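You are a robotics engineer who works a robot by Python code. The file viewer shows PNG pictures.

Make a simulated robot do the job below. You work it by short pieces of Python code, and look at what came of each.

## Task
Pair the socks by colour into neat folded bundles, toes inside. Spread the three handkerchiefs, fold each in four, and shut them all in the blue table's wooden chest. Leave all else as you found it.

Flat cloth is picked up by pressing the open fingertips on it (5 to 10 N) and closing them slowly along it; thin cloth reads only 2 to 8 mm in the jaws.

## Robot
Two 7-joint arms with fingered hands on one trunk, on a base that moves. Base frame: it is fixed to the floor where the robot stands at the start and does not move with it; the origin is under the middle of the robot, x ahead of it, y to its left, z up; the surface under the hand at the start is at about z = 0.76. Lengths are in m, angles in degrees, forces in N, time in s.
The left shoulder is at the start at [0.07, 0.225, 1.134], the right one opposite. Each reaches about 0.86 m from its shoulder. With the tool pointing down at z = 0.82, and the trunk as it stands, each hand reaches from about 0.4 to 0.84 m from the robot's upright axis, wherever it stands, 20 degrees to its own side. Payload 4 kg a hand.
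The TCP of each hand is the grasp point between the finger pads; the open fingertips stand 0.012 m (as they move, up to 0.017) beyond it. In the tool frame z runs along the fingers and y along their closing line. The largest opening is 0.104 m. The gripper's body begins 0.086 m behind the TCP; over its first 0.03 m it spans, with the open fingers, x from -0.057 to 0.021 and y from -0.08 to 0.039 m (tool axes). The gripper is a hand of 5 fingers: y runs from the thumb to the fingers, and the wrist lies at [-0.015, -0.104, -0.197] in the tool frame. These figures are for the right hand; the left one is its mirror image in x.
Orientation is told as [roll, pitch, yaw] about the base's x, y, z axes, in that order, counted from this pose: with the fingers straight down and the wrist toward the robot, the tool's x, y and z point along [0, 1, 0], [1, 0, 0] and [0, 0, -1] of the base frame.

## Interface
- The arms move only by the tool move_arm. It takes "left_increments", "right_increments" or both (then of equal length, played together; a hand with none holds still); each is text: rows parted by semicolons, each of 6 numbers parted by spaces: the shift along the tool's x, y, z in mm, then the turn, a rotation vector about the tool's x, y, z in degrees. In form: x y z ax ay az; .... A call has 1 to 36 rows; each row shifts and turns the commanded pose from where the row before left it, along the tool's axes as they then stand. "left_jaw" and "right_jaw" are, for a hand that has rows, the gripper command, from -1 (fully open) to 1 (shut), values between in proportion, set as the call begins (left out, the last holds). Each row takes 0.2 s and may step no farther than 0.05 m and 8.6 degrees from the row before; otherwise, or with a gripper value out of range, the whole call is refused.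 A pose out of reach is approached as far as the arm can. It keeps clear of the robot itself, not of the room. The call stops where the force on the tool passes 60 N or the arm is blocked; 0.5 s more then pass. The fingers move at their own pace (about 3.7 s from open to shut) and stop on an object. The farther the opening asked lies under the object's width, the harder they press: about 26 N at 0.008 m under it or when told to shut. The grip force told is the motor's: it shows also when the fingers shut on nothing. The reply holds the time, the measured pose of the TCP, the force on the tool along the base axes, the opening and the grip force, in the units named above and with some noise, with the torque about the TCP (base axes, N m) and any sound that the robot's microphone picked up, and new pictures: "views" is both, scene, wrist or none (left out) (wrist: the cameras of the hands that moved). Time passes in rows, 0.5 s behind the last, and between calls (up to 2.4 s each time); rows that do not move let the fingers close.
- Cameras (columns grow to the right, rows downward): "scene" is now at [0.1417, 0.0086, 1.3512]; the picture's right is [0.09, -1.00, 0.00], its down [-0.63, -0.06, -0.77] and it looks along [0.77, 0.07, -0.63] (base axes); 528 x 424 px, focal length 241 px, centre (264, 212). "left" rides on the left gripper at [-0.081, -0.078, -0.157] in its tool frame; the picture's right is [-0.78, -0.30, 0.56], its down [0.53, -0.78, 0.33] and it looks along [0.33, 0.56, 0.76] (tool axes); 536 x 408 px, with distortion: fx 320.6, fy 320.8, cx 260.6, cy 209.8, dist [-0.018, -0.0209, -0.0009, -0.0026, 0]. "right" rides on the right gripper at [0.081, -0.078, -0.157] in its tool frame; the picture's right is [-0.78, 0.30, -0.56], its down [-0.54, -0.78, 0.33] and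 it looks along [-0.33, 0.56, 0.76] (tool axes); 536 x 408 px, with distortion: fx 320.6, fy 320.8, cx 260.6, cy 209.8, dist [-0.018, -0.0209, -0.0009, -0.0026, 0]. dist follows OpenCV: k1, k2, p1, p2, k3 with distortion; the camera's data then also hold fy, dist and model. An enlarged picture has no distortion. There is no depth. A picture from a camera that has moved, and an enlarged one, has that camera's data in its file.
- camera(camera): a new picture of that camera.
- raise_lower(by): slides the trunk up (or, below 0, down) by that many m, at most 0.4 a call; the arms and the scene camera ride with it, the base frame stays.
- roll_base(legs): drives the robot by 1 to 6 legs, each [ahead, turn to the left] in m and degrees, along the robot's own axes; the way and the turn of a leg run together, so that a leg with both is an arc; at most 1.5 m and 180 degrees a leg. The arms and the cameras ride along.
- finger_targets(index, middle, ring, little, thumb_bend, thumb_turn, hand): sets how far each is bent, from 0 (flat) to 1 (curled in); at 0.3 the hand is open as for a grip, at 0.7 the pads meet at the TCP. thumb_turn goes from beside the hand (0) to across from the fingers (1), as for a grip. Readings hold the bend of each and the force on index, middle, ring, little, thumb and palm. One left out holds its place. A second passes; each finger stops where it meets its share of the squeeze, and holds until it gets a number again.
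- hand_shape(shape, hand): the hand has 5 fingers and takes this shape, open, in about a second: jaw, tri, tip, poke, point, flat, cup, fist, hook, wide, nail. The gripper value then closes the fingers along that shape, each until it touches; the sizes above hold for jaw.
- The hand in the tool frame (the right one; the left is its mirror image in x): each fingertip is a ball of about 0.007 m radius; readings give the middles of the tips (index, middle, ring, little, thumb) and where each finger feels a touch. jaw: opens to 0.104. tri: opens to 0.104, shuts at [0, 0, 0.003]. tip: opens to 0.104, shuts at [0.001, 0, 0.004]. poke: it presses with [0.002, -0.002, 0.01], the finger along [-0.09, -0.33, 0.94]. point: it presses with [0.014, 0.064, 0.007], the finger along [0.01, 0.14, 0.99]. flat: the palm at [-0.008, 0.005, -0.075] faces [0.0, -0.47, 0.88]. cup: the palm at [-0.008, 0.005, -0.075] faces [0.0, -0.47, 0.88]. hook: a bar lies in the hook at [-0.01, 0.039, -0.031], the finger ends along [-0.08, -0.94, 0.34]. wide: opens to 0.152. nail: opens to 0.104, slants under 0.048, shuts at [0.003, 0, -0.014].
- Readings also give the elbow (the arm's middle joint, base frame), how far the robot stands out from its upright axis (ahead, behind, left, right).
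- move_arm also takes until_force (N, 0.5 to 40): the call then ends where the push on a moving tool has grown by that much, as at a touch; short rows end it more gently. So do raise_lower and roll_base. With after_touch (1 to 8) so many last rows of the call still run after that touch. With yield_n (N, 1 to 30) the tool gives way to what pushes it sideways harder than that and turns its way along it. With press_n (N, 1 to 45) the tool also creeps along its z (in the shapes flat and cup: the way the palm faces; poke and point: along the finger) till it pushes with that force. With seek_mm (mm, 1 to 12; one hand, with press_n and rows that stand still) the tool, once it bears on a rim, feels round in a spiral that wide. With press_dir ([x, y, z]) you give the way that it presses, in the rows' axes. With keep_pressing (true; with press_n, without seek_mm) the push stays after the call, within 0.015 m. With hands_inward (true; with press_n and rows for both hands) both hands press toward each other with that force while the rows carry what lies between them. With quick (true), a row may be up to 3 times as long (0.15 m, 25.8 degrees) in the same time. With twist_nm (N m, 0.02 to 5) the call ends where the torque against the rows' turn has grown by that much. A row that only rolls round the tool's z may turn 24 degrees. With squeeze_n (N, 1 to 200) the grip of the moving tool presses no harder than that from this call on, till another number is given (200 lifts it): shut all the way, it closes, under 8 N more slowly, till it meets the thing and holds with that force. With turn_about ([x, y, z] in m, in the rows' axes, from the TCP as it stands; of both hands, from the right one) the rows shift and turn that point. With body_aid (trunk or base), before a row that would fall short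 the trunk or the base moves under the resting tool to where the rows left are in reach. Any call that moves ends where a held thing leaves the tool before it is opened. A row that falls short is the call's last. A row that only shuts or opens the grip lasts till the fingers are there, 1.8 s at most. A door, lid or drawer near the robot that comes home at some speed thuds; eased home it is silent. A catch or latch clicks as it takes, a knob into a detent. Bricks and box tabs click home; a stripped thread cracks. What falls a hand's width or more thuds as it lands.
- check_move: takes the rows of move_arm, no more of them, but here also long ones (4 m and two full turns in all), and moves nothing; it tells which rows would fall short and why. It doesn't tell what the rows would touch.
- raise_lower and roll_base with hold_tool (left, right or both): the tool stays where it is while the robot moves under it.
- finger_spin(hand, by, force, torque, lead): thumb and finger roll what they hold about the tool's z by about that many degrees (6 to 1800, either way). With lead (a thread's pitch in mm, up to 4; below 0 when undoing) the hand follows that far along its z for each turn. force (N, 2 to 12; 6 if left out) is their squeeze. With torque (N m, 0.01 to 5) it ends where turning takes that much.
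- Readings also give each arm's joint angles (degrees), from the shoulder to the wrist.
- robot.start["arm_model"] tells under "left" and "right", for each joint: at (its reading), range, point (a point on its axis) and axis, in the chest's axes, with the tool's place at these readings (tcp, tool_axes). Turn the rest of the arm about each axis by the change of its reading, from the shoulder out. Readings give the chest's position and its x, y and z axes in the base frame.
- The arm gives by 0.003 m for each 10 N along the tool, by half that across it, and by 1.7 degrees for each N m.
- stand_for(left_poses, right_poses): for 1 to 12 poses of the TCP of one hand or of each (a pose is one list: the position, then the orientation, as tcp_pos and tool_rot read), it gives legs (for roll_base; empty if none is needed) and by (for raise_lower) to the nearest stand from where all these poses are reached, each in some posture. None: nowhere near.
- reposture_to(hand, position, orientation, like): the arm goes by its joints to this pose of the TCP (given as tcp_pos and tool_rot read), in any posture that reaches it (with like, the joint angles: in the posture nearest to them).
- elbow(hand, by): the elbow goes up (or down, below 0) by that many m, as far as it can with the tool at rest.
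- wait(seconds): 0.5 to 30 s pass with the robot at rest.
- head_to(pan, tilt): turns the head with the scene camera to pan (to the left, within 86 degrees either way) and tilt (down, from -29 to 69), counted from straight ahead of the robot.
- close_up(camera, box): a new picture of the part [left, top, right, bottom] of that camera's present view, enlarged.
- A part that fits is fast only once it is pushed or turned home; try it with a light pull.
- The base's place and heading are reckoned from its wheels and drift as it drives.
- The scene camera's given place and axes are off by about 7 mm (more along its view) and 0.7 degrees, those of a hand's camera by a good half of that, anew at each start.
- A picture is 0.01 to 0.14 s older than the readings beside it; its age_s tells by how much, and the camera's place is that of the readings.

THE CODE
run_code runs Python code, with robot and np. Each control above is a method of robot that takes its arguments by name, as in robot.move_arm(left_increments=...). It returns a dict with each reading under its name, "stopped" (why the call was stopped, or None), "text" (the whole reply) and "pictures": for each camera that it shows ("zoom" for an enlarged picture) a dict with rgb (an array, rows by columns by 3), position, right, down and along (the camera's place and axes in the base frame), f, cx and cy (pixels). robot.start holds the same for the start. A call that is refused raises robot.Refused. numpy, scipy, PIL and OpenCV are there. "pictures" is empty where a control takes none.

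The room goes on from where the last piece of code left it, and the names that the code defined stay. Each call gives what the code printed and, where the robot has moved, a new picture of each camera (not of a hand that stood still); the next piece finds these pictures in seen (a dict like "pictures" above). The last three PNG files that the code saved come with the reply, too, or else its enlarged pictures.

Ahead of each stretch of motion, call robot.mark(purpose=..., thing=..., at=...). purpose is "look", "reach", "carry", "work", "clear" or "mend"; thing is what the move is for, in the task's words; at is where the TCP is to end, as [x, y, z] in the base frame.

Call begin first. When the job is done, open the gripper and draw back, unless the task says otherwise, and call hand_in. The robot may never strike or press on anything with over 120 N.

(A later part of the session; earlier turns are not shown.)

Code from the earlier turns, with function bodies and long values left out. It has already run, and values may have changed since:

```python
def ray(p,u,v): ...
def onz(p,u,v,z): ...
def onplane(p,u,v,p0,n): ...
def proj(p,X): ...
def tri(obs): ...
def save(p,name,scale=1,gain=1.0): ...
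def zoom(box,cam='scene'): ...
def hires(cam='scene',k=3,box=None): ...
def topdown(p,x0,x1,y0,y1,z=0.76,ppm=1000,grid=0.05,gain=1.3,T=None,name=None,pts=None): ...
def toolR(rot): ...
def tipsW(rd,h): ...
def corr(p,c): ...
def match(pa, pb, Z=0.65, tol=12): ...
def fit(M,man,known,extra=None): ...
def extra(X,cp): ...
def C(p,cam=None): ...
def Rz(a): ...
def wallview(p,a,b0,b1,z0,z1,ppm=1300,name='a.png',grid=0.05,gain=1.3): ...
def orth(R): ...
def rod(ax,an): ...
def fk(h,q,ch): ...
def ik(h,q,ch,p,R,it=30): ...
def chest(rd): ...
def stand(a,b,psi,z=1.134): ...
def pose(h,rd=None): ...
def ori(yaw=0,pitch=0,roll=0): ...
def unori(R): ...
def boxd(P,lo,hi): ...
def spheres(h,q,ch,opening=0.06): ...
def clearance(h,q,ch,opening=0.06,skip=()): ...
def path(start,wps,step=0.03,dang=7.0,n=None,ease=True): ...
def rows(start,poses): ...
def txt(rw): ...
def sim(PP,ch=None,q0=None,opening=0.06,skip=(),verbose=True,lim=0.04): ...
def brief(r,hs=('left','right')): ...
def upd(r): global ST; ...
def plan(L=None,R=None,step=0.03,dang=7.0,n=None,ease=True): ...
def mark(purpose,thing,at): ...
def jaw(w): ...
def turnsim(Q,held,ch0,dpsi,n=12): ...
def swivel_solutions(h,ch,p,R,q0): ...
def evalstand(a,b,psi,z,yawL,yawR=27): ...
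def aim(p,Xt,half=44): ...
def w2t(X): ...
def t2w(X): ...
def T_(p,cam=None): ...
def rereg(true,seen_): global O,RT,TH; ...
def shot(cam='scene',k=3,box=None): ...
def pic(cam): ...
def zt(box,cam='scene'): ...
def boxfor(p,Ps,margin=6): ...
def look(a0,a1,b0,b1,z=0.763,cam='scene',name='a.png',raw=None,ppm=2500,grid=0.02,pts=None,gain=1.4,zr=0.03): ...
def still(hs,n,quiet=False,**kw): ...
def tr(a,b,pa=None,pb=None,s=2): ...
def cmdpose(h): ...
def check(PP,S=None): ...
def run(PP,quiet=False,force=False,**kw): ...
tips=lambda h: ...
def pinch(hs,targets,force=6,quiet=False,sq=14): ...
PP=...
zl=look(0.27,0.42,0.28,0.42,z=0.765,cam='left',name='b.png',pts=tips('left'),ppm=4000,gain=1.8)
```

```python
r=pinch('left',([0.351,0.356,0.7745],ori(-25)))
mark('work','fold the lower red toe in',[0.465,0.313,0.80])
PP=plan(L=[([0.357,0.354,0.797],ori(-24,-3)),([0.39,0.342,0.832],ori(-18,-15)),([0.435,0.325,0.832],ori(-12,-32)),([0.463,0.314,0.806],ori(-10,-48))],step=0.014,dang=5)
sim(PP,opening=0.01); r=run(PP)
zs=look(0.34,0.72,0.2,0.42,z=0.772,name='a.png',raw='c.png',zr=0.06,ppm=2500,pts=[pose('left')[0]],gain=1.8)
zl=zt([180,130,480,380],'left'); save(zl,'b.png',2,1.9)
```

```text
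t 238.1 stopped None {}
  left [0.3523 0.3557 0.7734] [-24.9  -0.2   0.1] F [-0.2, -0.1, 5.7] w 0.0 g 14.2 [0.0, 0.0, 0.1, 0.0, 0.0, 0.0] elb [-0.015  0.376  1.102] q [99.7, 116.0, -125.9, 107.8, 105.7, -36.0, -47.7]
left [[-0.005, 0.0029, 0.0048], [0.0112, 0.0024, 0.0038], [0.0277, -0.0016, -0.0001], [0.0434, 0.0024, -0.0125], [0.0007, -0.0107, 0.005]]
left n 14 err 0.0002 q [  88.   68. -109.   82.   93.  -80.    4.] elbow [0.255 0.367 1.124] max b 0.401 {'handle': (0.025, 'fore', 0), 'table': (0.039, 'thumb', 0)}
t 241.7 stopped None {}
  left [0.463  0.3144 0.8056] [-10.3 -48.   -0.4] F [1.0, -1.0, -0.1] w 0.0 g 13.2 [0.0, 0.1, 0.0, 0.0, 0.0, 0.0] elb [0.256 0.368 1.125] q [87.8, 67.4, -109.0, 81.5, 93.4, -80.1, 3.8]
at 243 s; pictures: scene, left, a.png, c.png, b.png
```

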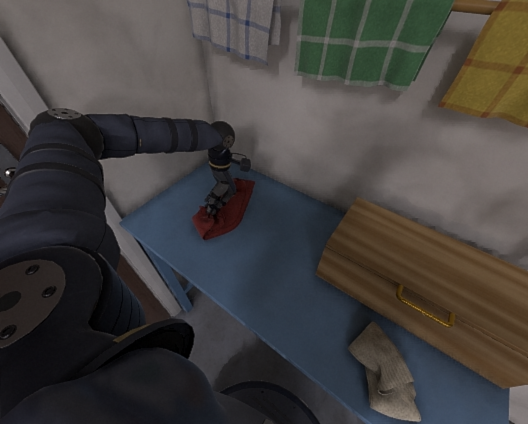

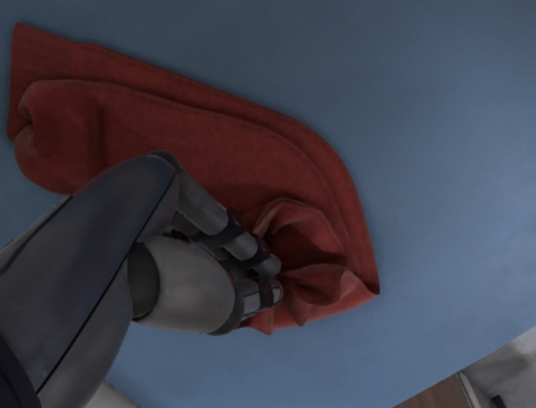

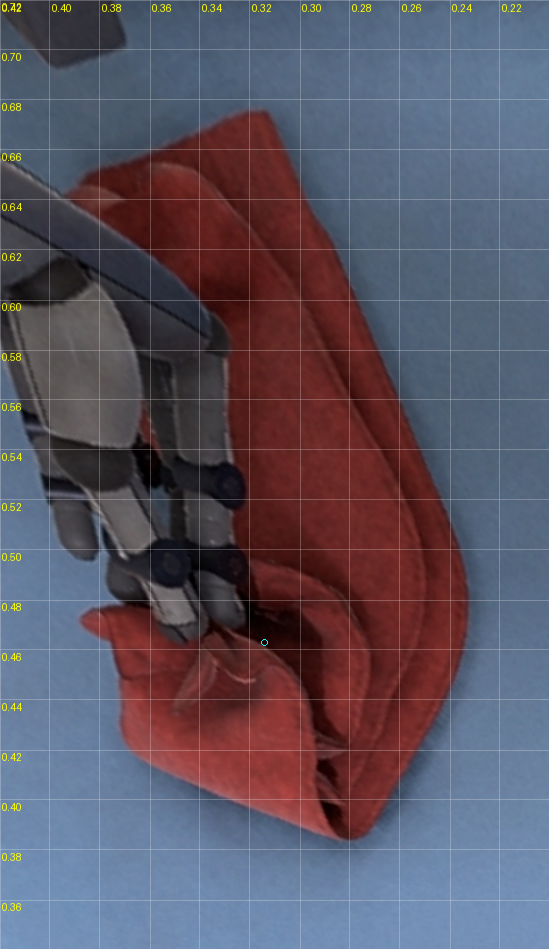

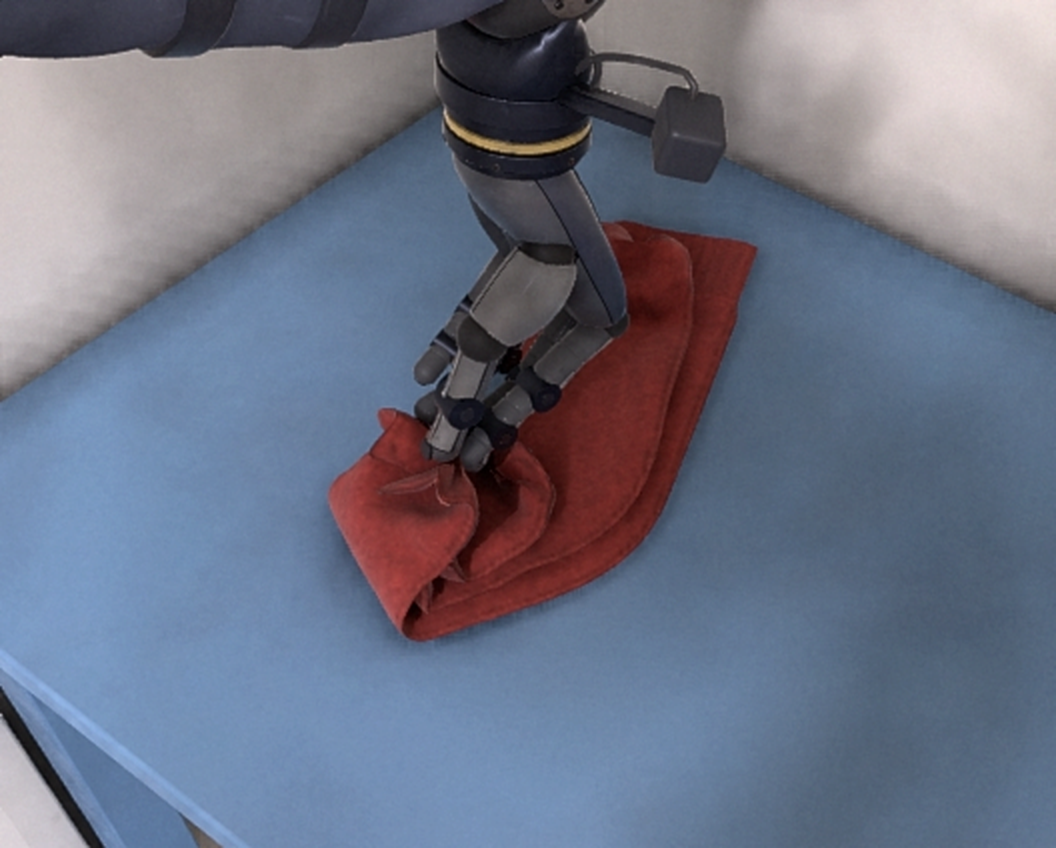

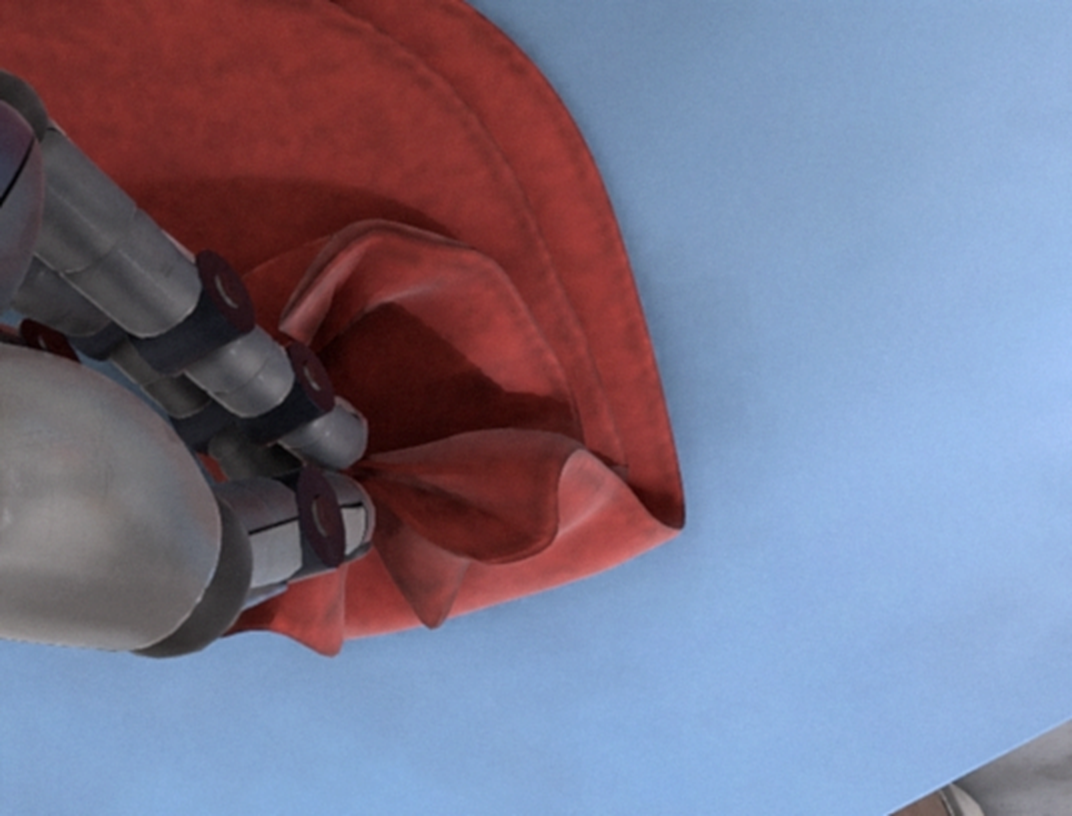

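```python
PP=plan(L=[([0.468,0.313,0.808],ori(-10,-48)),([0.478,0.312,0.816],ori(-10,-48))],n=4)
r=run(PP,left_jaw=jaw(0.03),quiet=True)
PP=plan(L=[([0.47,0.313,0.84],ori(-10,-40)),([0.425,0.318,0.835],ori(-10,-24))],step=0.02,dang=7)
r=run(PP,left_jaw=jaw(0.016))
zs=look(0.36,0.60,0.22,0.40,z=0.78,name='a.png',raw='c.png',zr=0.03,ppm=3500,pts=tips('left'),gain=1.9)
zl=zt([180,100,480,350],'left'); save(zl,'b.png',2,1.9)
```

```text
t 246.1 stopped None {}
  left [0.4253 0.3178 0.8356] [ -9.8 -24.    0.5] F [0.5, -0.1, -0.6] w 0.0163 g 0.0 [0.1, 0.1, 0.0, 0.0, 0.1, 0.0] elb [0.119 0.402 1.132] q [90.1, 92.3, -104.4, 108.3, 83.3, -63.6, 7.6]
at 246 s; pictures: scene, left, a.png, c.png, b.png
```

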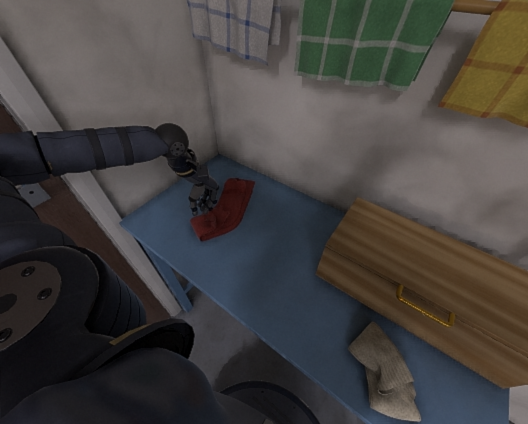

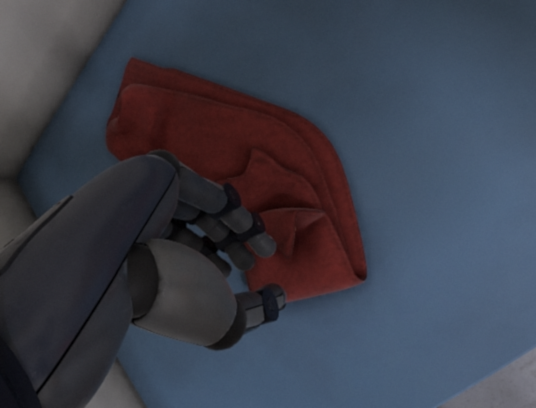

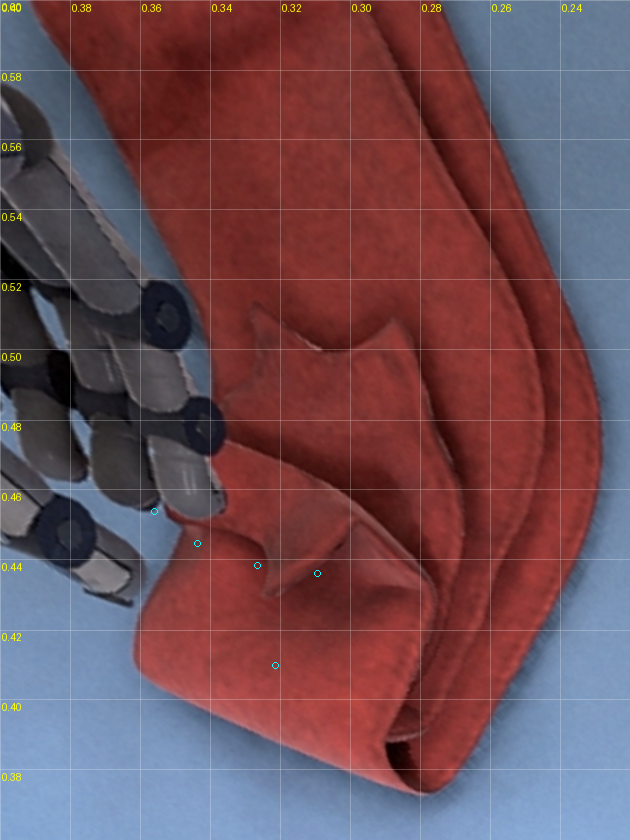

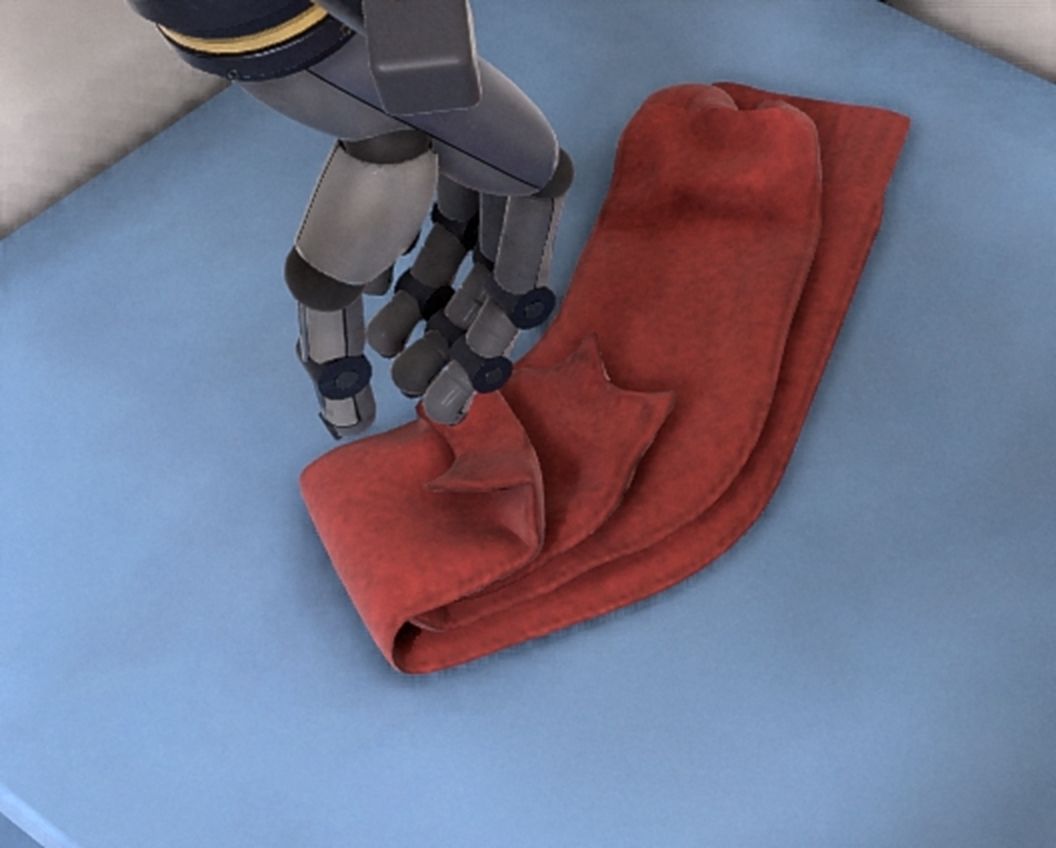

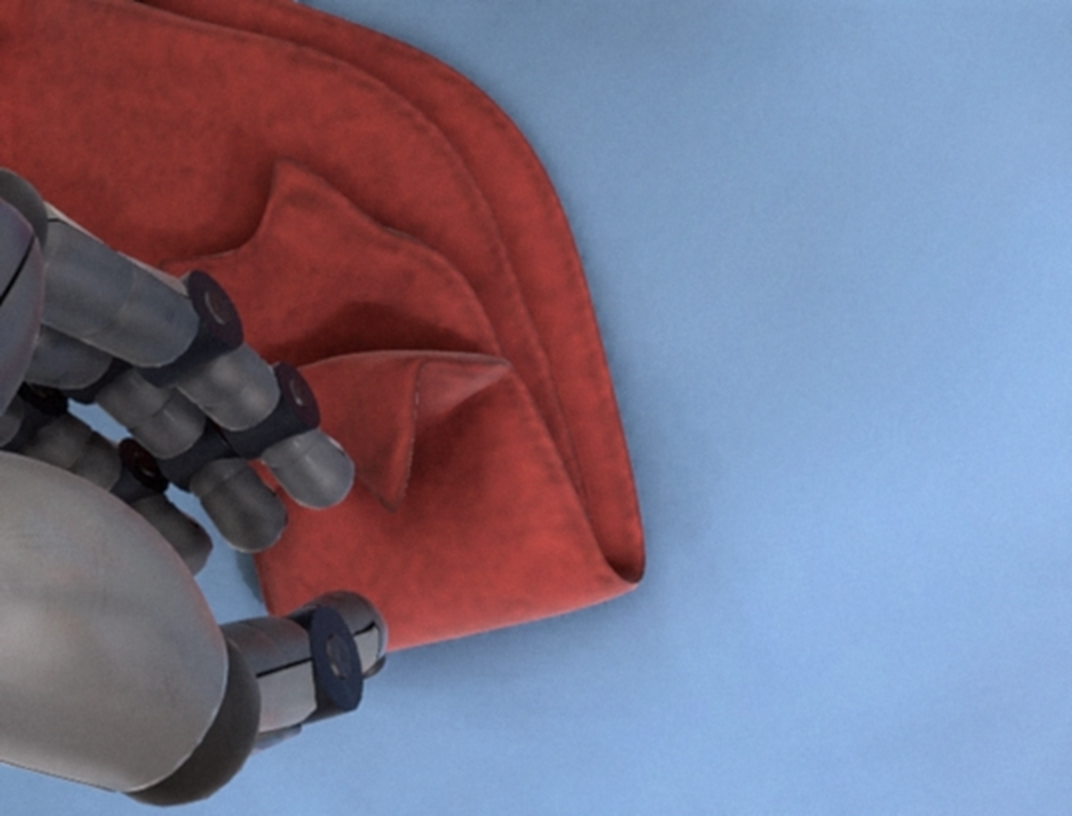

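```python
mark('work','smooth the red toe flat',[0.53,0.295,0.81])
PP=plan(L=[([0.403,0.328,0.815],ori(-18,-20)),([0.403,0.328,0.80],ori(-18,-20)),([0.415,0.324,0.798],ori(-18,-20)),([0.47,0.306,0.798],ori(-18,-20)),([0.51,0.294,0.798],ori(-16,-20)),([0.55,0.30,0.83],ori(-5,-12)),([0.60,0.325,0.835],ori(15,0))],step=0.013,dang=6)
sim(PP,opening=0.02); r=run(PP)
zs=look(0.35,0.70,0.21,0.42,z=0.772,name='a.png',raw='c.png',zr=0.03,ppm=2800,pts=tips('left'),gain=1.9)
zl=zt([180,100,500,400],'left'); save(zl,'b.png',2,1.9)
```

```text
left n 22 err 0.0002 q [  88.   76. -106.   94.   60.  -44.   49.] elbow [0.209 0.387 1.128] max b 0.402 {}
t 250.9 stopped None {}
  left [0.6002 0.3246 0.8357] [14.8 -0.1 -0.4] F [-1.6, -1.8, -1.7] w 0.016 g 0.1 [0.1, 0.0, 0.0, 0.1, 0.0, 0.0] elb [0.208 0.387 1.128] q [88.7, 76.3, -106.5, 93.9, 60.5, -43.5, 48.7]
at 251 s; pictures: scene, left, a.png, c.png, b.png
```

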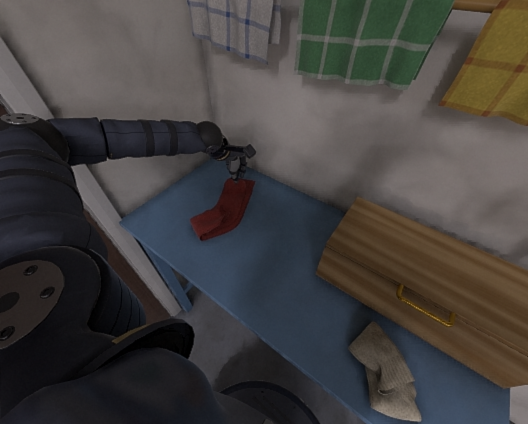

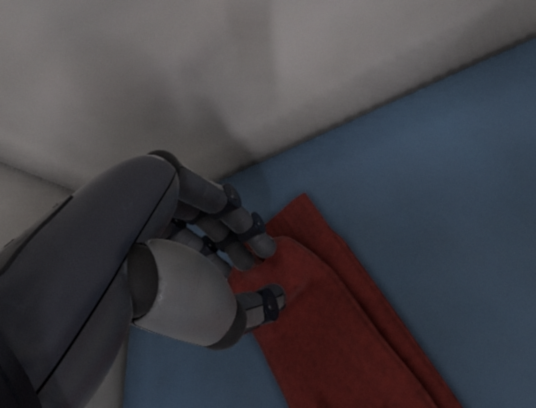

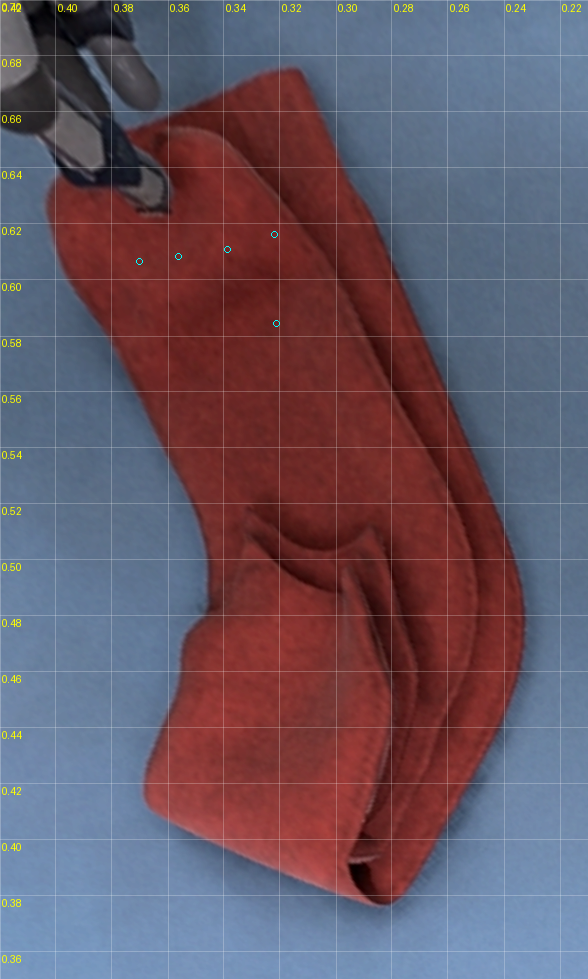

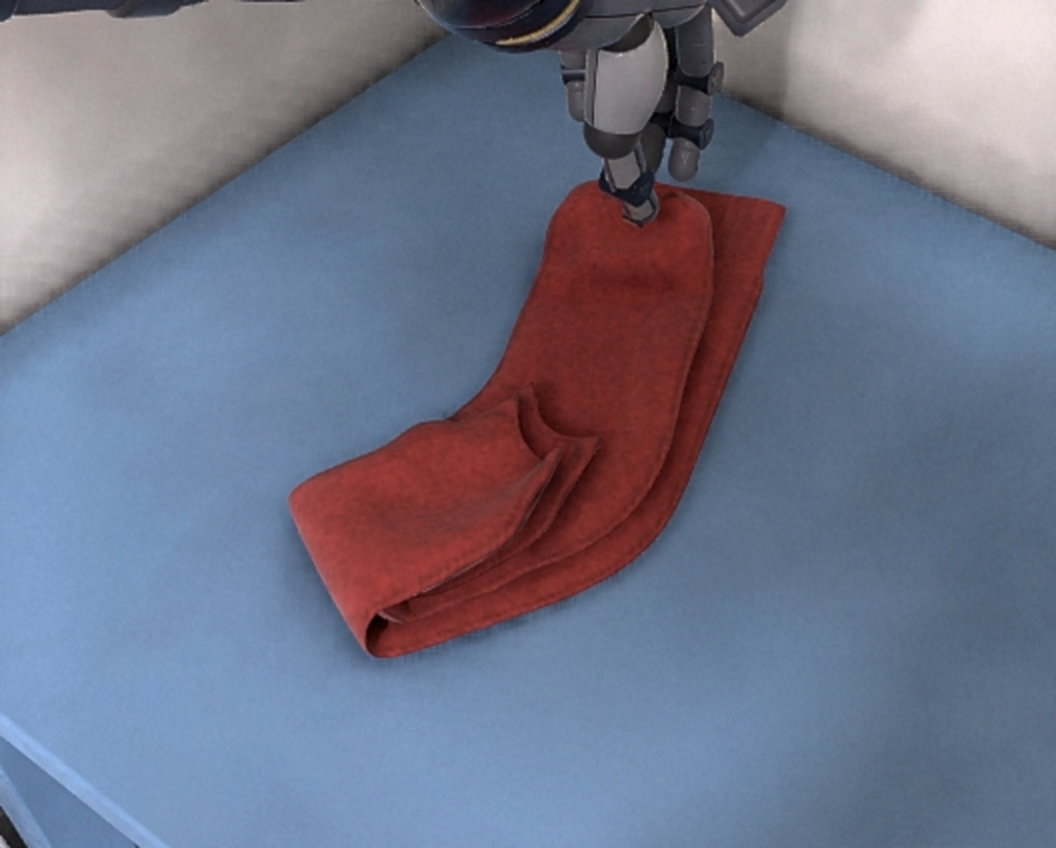

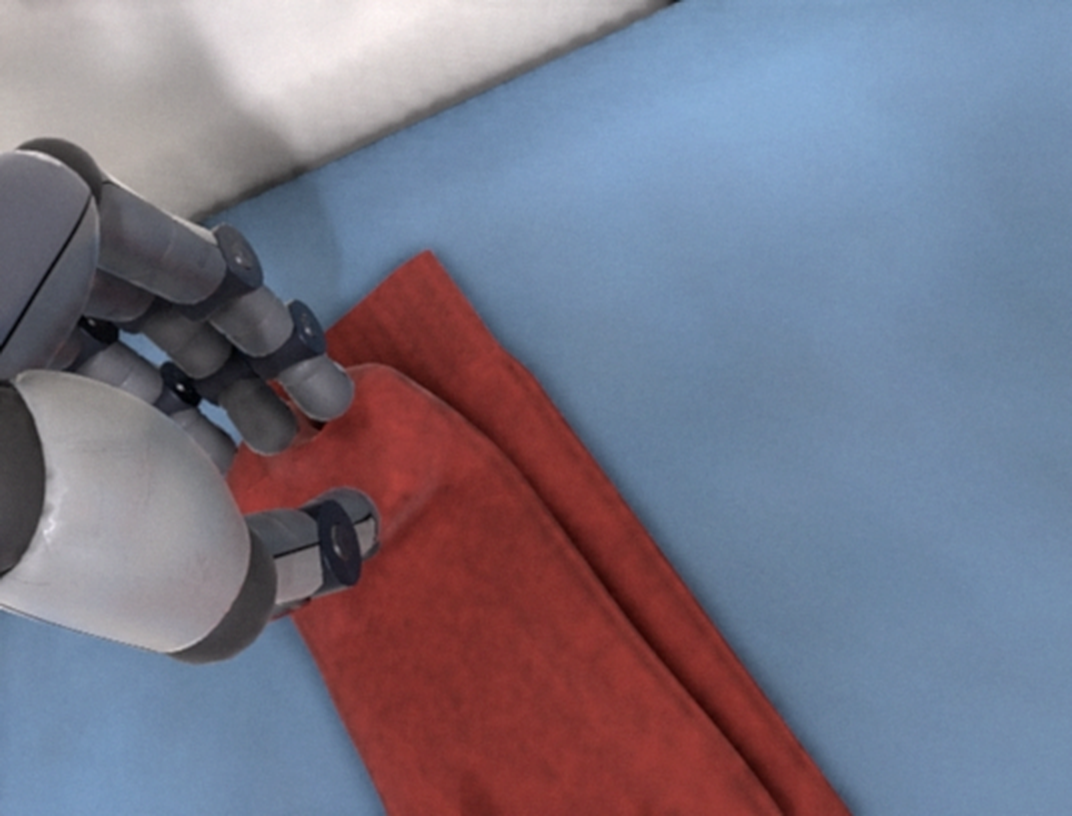

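```python
mark('reach','cuff of the upper red sock',[0.633,0.338,0.781])
PP=plan(L=[([0.628,0.336,0.812],ori(24,0)),([0.633,0.338,0.80],ori(25,0))],n=5)
r=run(PP,left_jaw=jaw(0.036),quiet=True)
zl=look(0.57,0.70,0.28,0.41,z=0.778,cam='left',name='a.png',pts=tips('left'),ppm=4000,gain=2)
```

```text
at 252 s; pictures: scene, left, a.png
```

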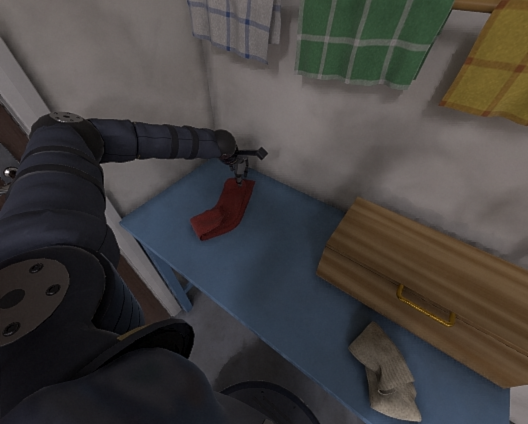

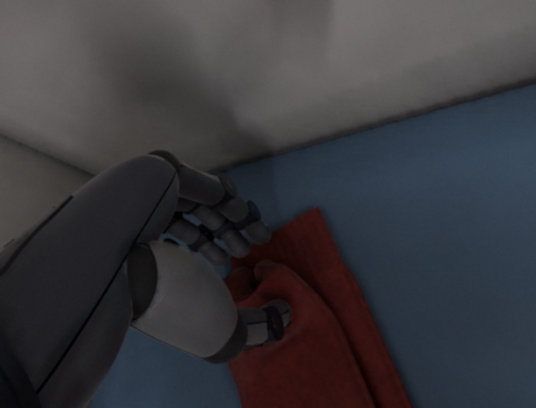

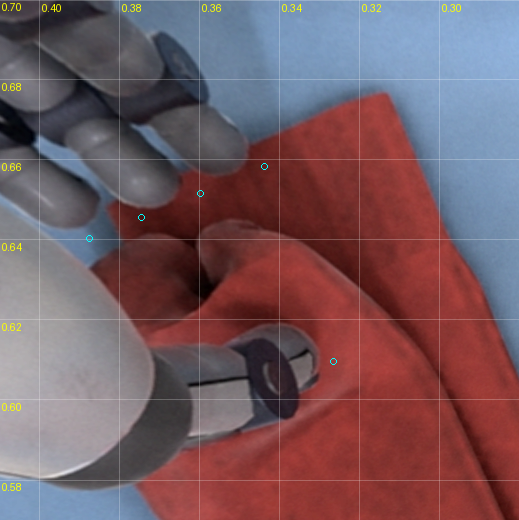

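```python
r=run(plan(L=[([0.631,0.343,0.781],ori(25,0))],step=0.01),quiet=True)
r=still('left',2,left_jaw=1,squeeze_n=14)
mark('work','fold the upper red cuff over the toes',[0.435,0.31,0.805])
PP=plan(L=[([0.622,0.339,0.808],ori(23,3)),([0.575,0.328,0.858],ori(15,12)),([0.50,0.315,0.862],ori(5,26)),([0.452,0.311,0.832],ori(-2,36)),([0.437,0.31,0.81],ori(-5,40))],step=0.015,dang=5)
sim(PP,opening=0.01); r=run(PP)
zs=look(0.35,0.70,0.21,0.42,z=0.775,name='a.png',raw='c.png',zr=0.03,ppm=2800,pts=tips('left'),gain=1.9)
zl=zt([180,130,480,400],'left'); save(zl,'b.png',2,1.9)
```

```text
t 255.2 stopped None {'left_mean force': [-0.75, 0.5, 1.29], 'right_mean force': [0.3, -2.15, 0.58]}
  left [0.6313 0.3425 0.7815] [25.1 -0.1  0.1] F [-0.8, 0.6, 1.3] w 0.0 g 13.9 [0.0, 0.1, 0.1, 0.0, 0.1, 0.0] elb [0.255 0.367 1.112] q [83.3, 67.2, -109.1, 82.1, 54.2, -41.2, 63.8]
left n 19 err 0.0002 q [  98.  111. -145.  114.  -97.  -30.  165.] elbow [0.008 0.385 1.105] max b 0.402 {}
t 259.7 stopped None {}
  left [0.4369 0.3104 0.809 ] [-5.3 40.3  0.2] F [-1.9, 0.1, 0.4] w 0.0 g 13.6 [0.1, 0.1, 0.0, 0.1, 0.0, 0.0] elb [-0.066  0.266  0.934] q [135.1, 146.2, -145.2, 113.5, -68.4, 18.5, 112.4]
at 261 s; pictures: scene, left, a.png, c.png, b.png
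```

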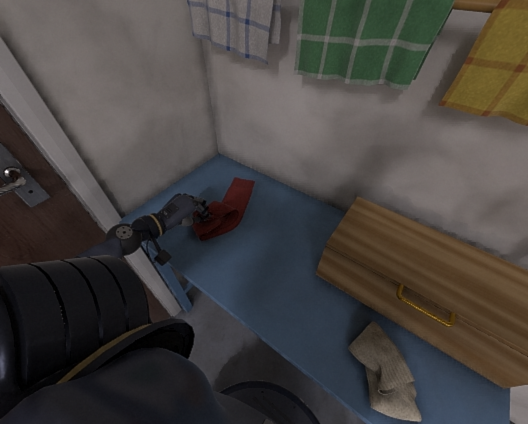

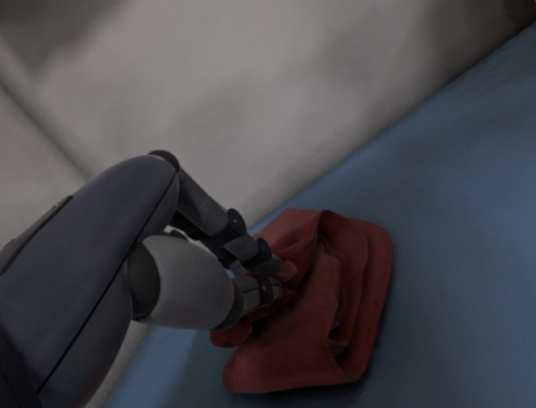

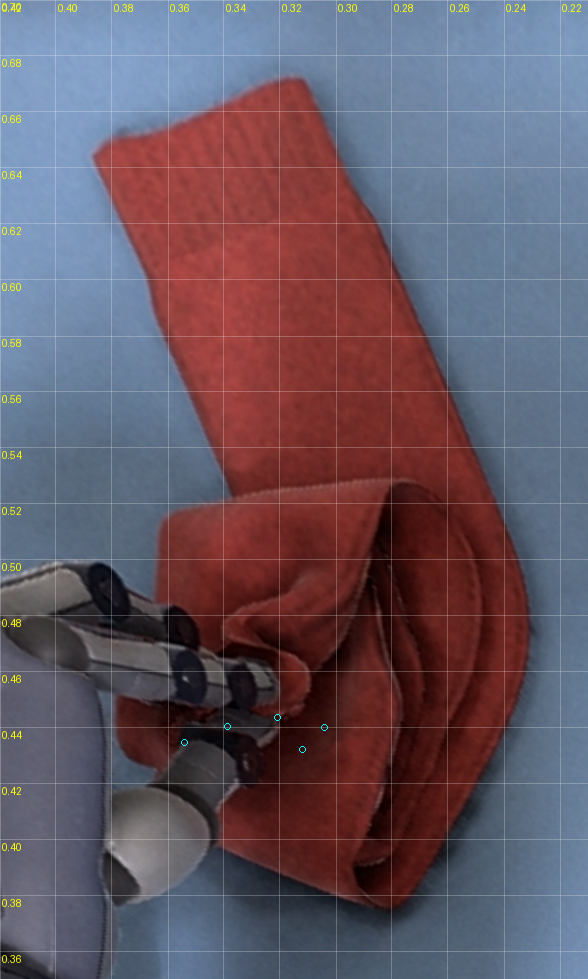

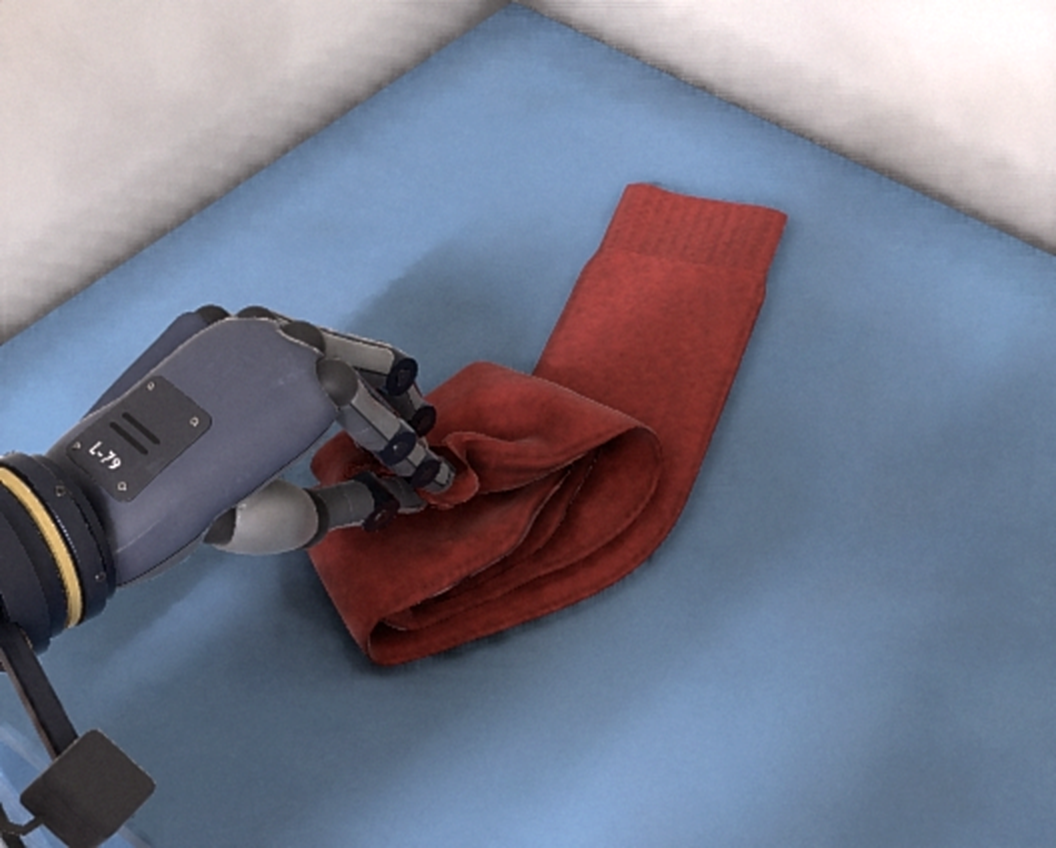

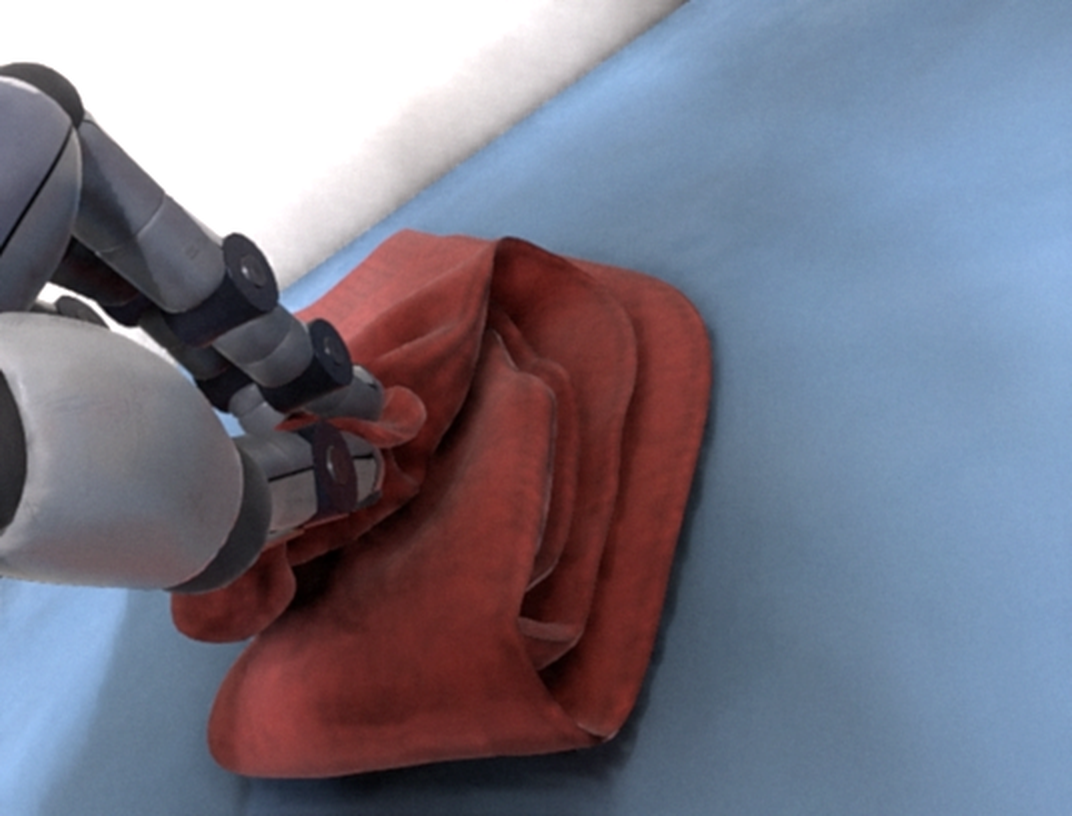

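```python
PP=plan(L=[([0.436,0.294,0.807],ori(8,38))],step=0.008,dang=4)
sim(PP,opening=0.01); r=run(PP,quiet=True)
PP=plan(L=[([0.432,0.294,0.812],ori(8,38)),([0.426,0.294,0.822],ori(8,36))],n=4)
r=run(PP,left_jaw=jaw(0.03),quiet=True)
PP=plan(L=[([0.44,0.295,0.848],ori(8,16)),([0.485,0.298,0.84],ori(8,-25))],step=0.02,dang=8)
sim(PP,opening=0.03); r=run(PP)
zs=look(0.35,0.60,0.21,0.40,z=0.785,name='a.png',raw='c.png',zr=0.03,ppm=3500,pts=tips('left'),gain=1.9)
zl=zt([180,130,500,408],'left'); save(zl,'b.png',2,1.9)
```

```text
left n 5 err 0.0326 q [ 132.  146. -146.  120. -119.   10.  166.] elbow [-0.077  0.267  0.946] max b 0.267 {}
['left hand would fall short: row 3, 4 (row 3: joint 2, 3 at its end (1 is at the shoulder); short by 0.004 m and 3.0 degrees; another posture of the arm reaches the last pose; with body_aid the robot looks for a place from which the rows are in reach)']
Traceback (most recent call last):
  File "code85", line 2, in <module>
    sim(PP,opening=0.01); r=run(PP,quiet=True)
                            ~~~^^^^^^^^^^^^^^^
  File "code30", line 12, in run
    if not force and not check(PP,S): raise RuntimeError('not in reach; nothing moved')
                                      ^^^^^^^^^^^^^^^^^^^^^^^^^^^^^^^^^^^^^^^^^^^^^^^^^
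RuntimeError: not in reach; nothing moved
at 264 s; pictures: scene
```

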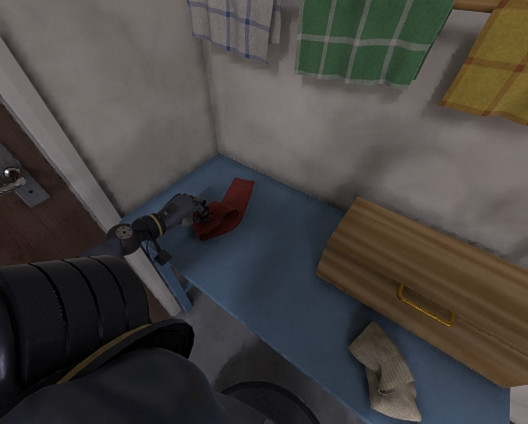

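```python
for yw,pt in((-5,38),(-5,30),(0,28),(5,22)):
    PP=plan(L=[([0.436,0.295,0.807],ori(yw,pt))],step=0.008,dang=4)
    print(yw,pt); Q=sim(PP,opening=0.01); print(check(PP))
    P2=path(PP['left'][-1],[([0.428,0.295,0.822],ori(yw,pt)),([0.44,0.295,0.85],ori(3,10)),([0.485,0.298,0.84],ori(8,-25))],step=0.02,dang=8)
    sim({'left':P2},q0=Q); print(check({'left':PP['left']+P2}))
```

```text
-5 38
left n 2 err 0.0032 q [ 134.  146. -146.  117.  -82.   18.  127.] elbow [-0.068  0.267  0.937] max b 0.267 {}
True
left n 10 err 0.0001 q [-41. 113.  13. 101.  97. -47.  30.] elbow [0.213 0.373 1.223] max b 0.390 {}
True
-5 30
left n 4 err 0.0002 q [ 134.  142. -145.  119. -107.   23.  155.] elbow [-0.058  0.286  0.948] max b 0.286 {}
True
left n 9 err 0.1195 q [ 169.  138. -146.  111. -129.   98.  171.] elbow [0.082 0.299 0.898] max b 0.299 {}
['left hand would fall short: row 8, 9, 10, 11, 12, 13 (row 8: joint 2, 7 at its end (1 is at the shoulder); short by 0.008 m and 9.0 degrees; another posture of the arm reaches the last pose; with body_aid the robot looks for a place from which the rows are in reach)']
False
0 28
left n 5 err 0.0002 q [ 137.  145. -145.  122. -124.   28.  170.] elbow [-0.057  0.27   0.93 ] max b 0.272 {}
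True
left n 9 err 0.1195 q [ 169.  138. -146.  111. -129.   98.  171.] elbow [0.082 0.299 0.898] max b 0.299 {}
['left hand would fall short: row 8, 9, 10, 11, 12, 13, 14 (row 8: joint 2, 7 at its end (1 is at the shoulder); short by 0.011 m and 6.0 degrees; another posture of the arm reaches the last pose; with body_aid the robot looks for a place from which the rows are in reach)']
False
5 22
left n 7 err 0.0247 q [ 142.  146. -143.  122. -125.   40.  171.] elbow [-0.04   0.268  0.915] max b 0.272 {}
['left hand would fall short: row 6 (row 6: joint 2, 3, 7 at its end (1 is at the shoulder); short by 0.004 m and 4.0 degrees; another posture of the arm reaches the last pose; with body_aid the robot looks for a place from which the rows are in reach)']
False
left n 8 err 0.1195 q [ 169.  138. -146.  111. -129.   98.  171.] elbow [0.082 0.299 0.898] max b 0.299 {}
['left hand would fall short: row 6, 7, 8, 9, 10, 11, 12, 13, 14, 15 (row 6: joint 2, 3, 7 at its end (1 is at the shoulder); short by 0.004 m and 4.0 degrees; another posture of the arm reaches the last pose; with body_aid the robot looks for a place from which the rows are in reach)']
False
at 265 s; pictures: scene
```

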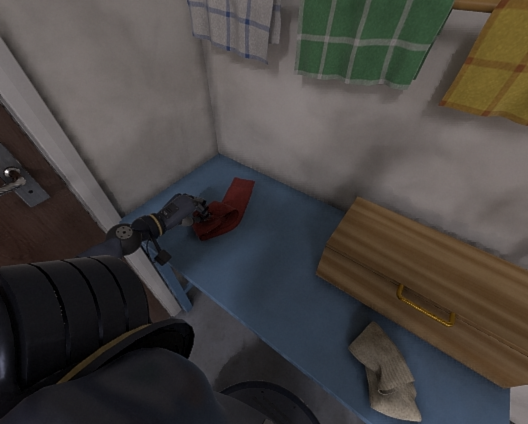

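```python
PP=plan(L=[([0.436,0.295,0.807],ori(-5,38))],step=0.008,dang=4)
r=run(PP,quiet=True)
PP=plan(L=[([0.433,0.295,0.812],ori(-5,38)),([0.428,0.295,0.822],ori(-5,38))],n=4)
r=run(PP,left_jaw=jaw(0.03))
PP=plan(L=[([0.44,0.295,0.85],ori(3,10)),([0.485,0.298,0.84],ori(8,-25))],step=0.02,dang=8)
sim(PP,opening=0.03); r=run(PP)
zs=look(0.35,0.60,0.21,0.40,z=0.785,name='a.png',raw='c.png',zr=0.03,ppm=3500,pts=tips('left'),gain=1.9)
zl=zt([180,130,500,408],'left'); save(zl,'b.png',2,1.9)
```

```text
t 266.7 stopped None {}
  left [0.4284 0.2957 0.8215] [-4.5 38.1 -0.2] F [-2.6, -0.5, -0.7] w 0.0308 g 0.0 [0.0, 0.1, 0.1, 0.0, 0.1, 0.0] elb [-0.076  0.29   0.971] q [127.3, 140.8, -145.2, 119.2, -75.9, 10.6, 125.3]
left n 10 err 0.0001 q [ 20.  70. -18. 101.  67. -86.  24.] elbow [0.17  0.38  1.031] max b 0.401 {'handle': (0.028, 'upper', 8)}
t 269.2 stopped None {}
  left [0.4849 0.2981 0.8404] [  7.7 -25.   -0. ] F [-0.2, -1.3, -1.0] w 0.0312 g 0.1 [0.0, 0.1, 0.1, 0.0, 0.1, 0.1] elb [0.17  0.385 1.051] q [24.3, 73.6, -24.7, 100.5, 70.3, -82.3, 25.2]
at 269 s; pictures: scene, left, a.png, c.png, b.png
```

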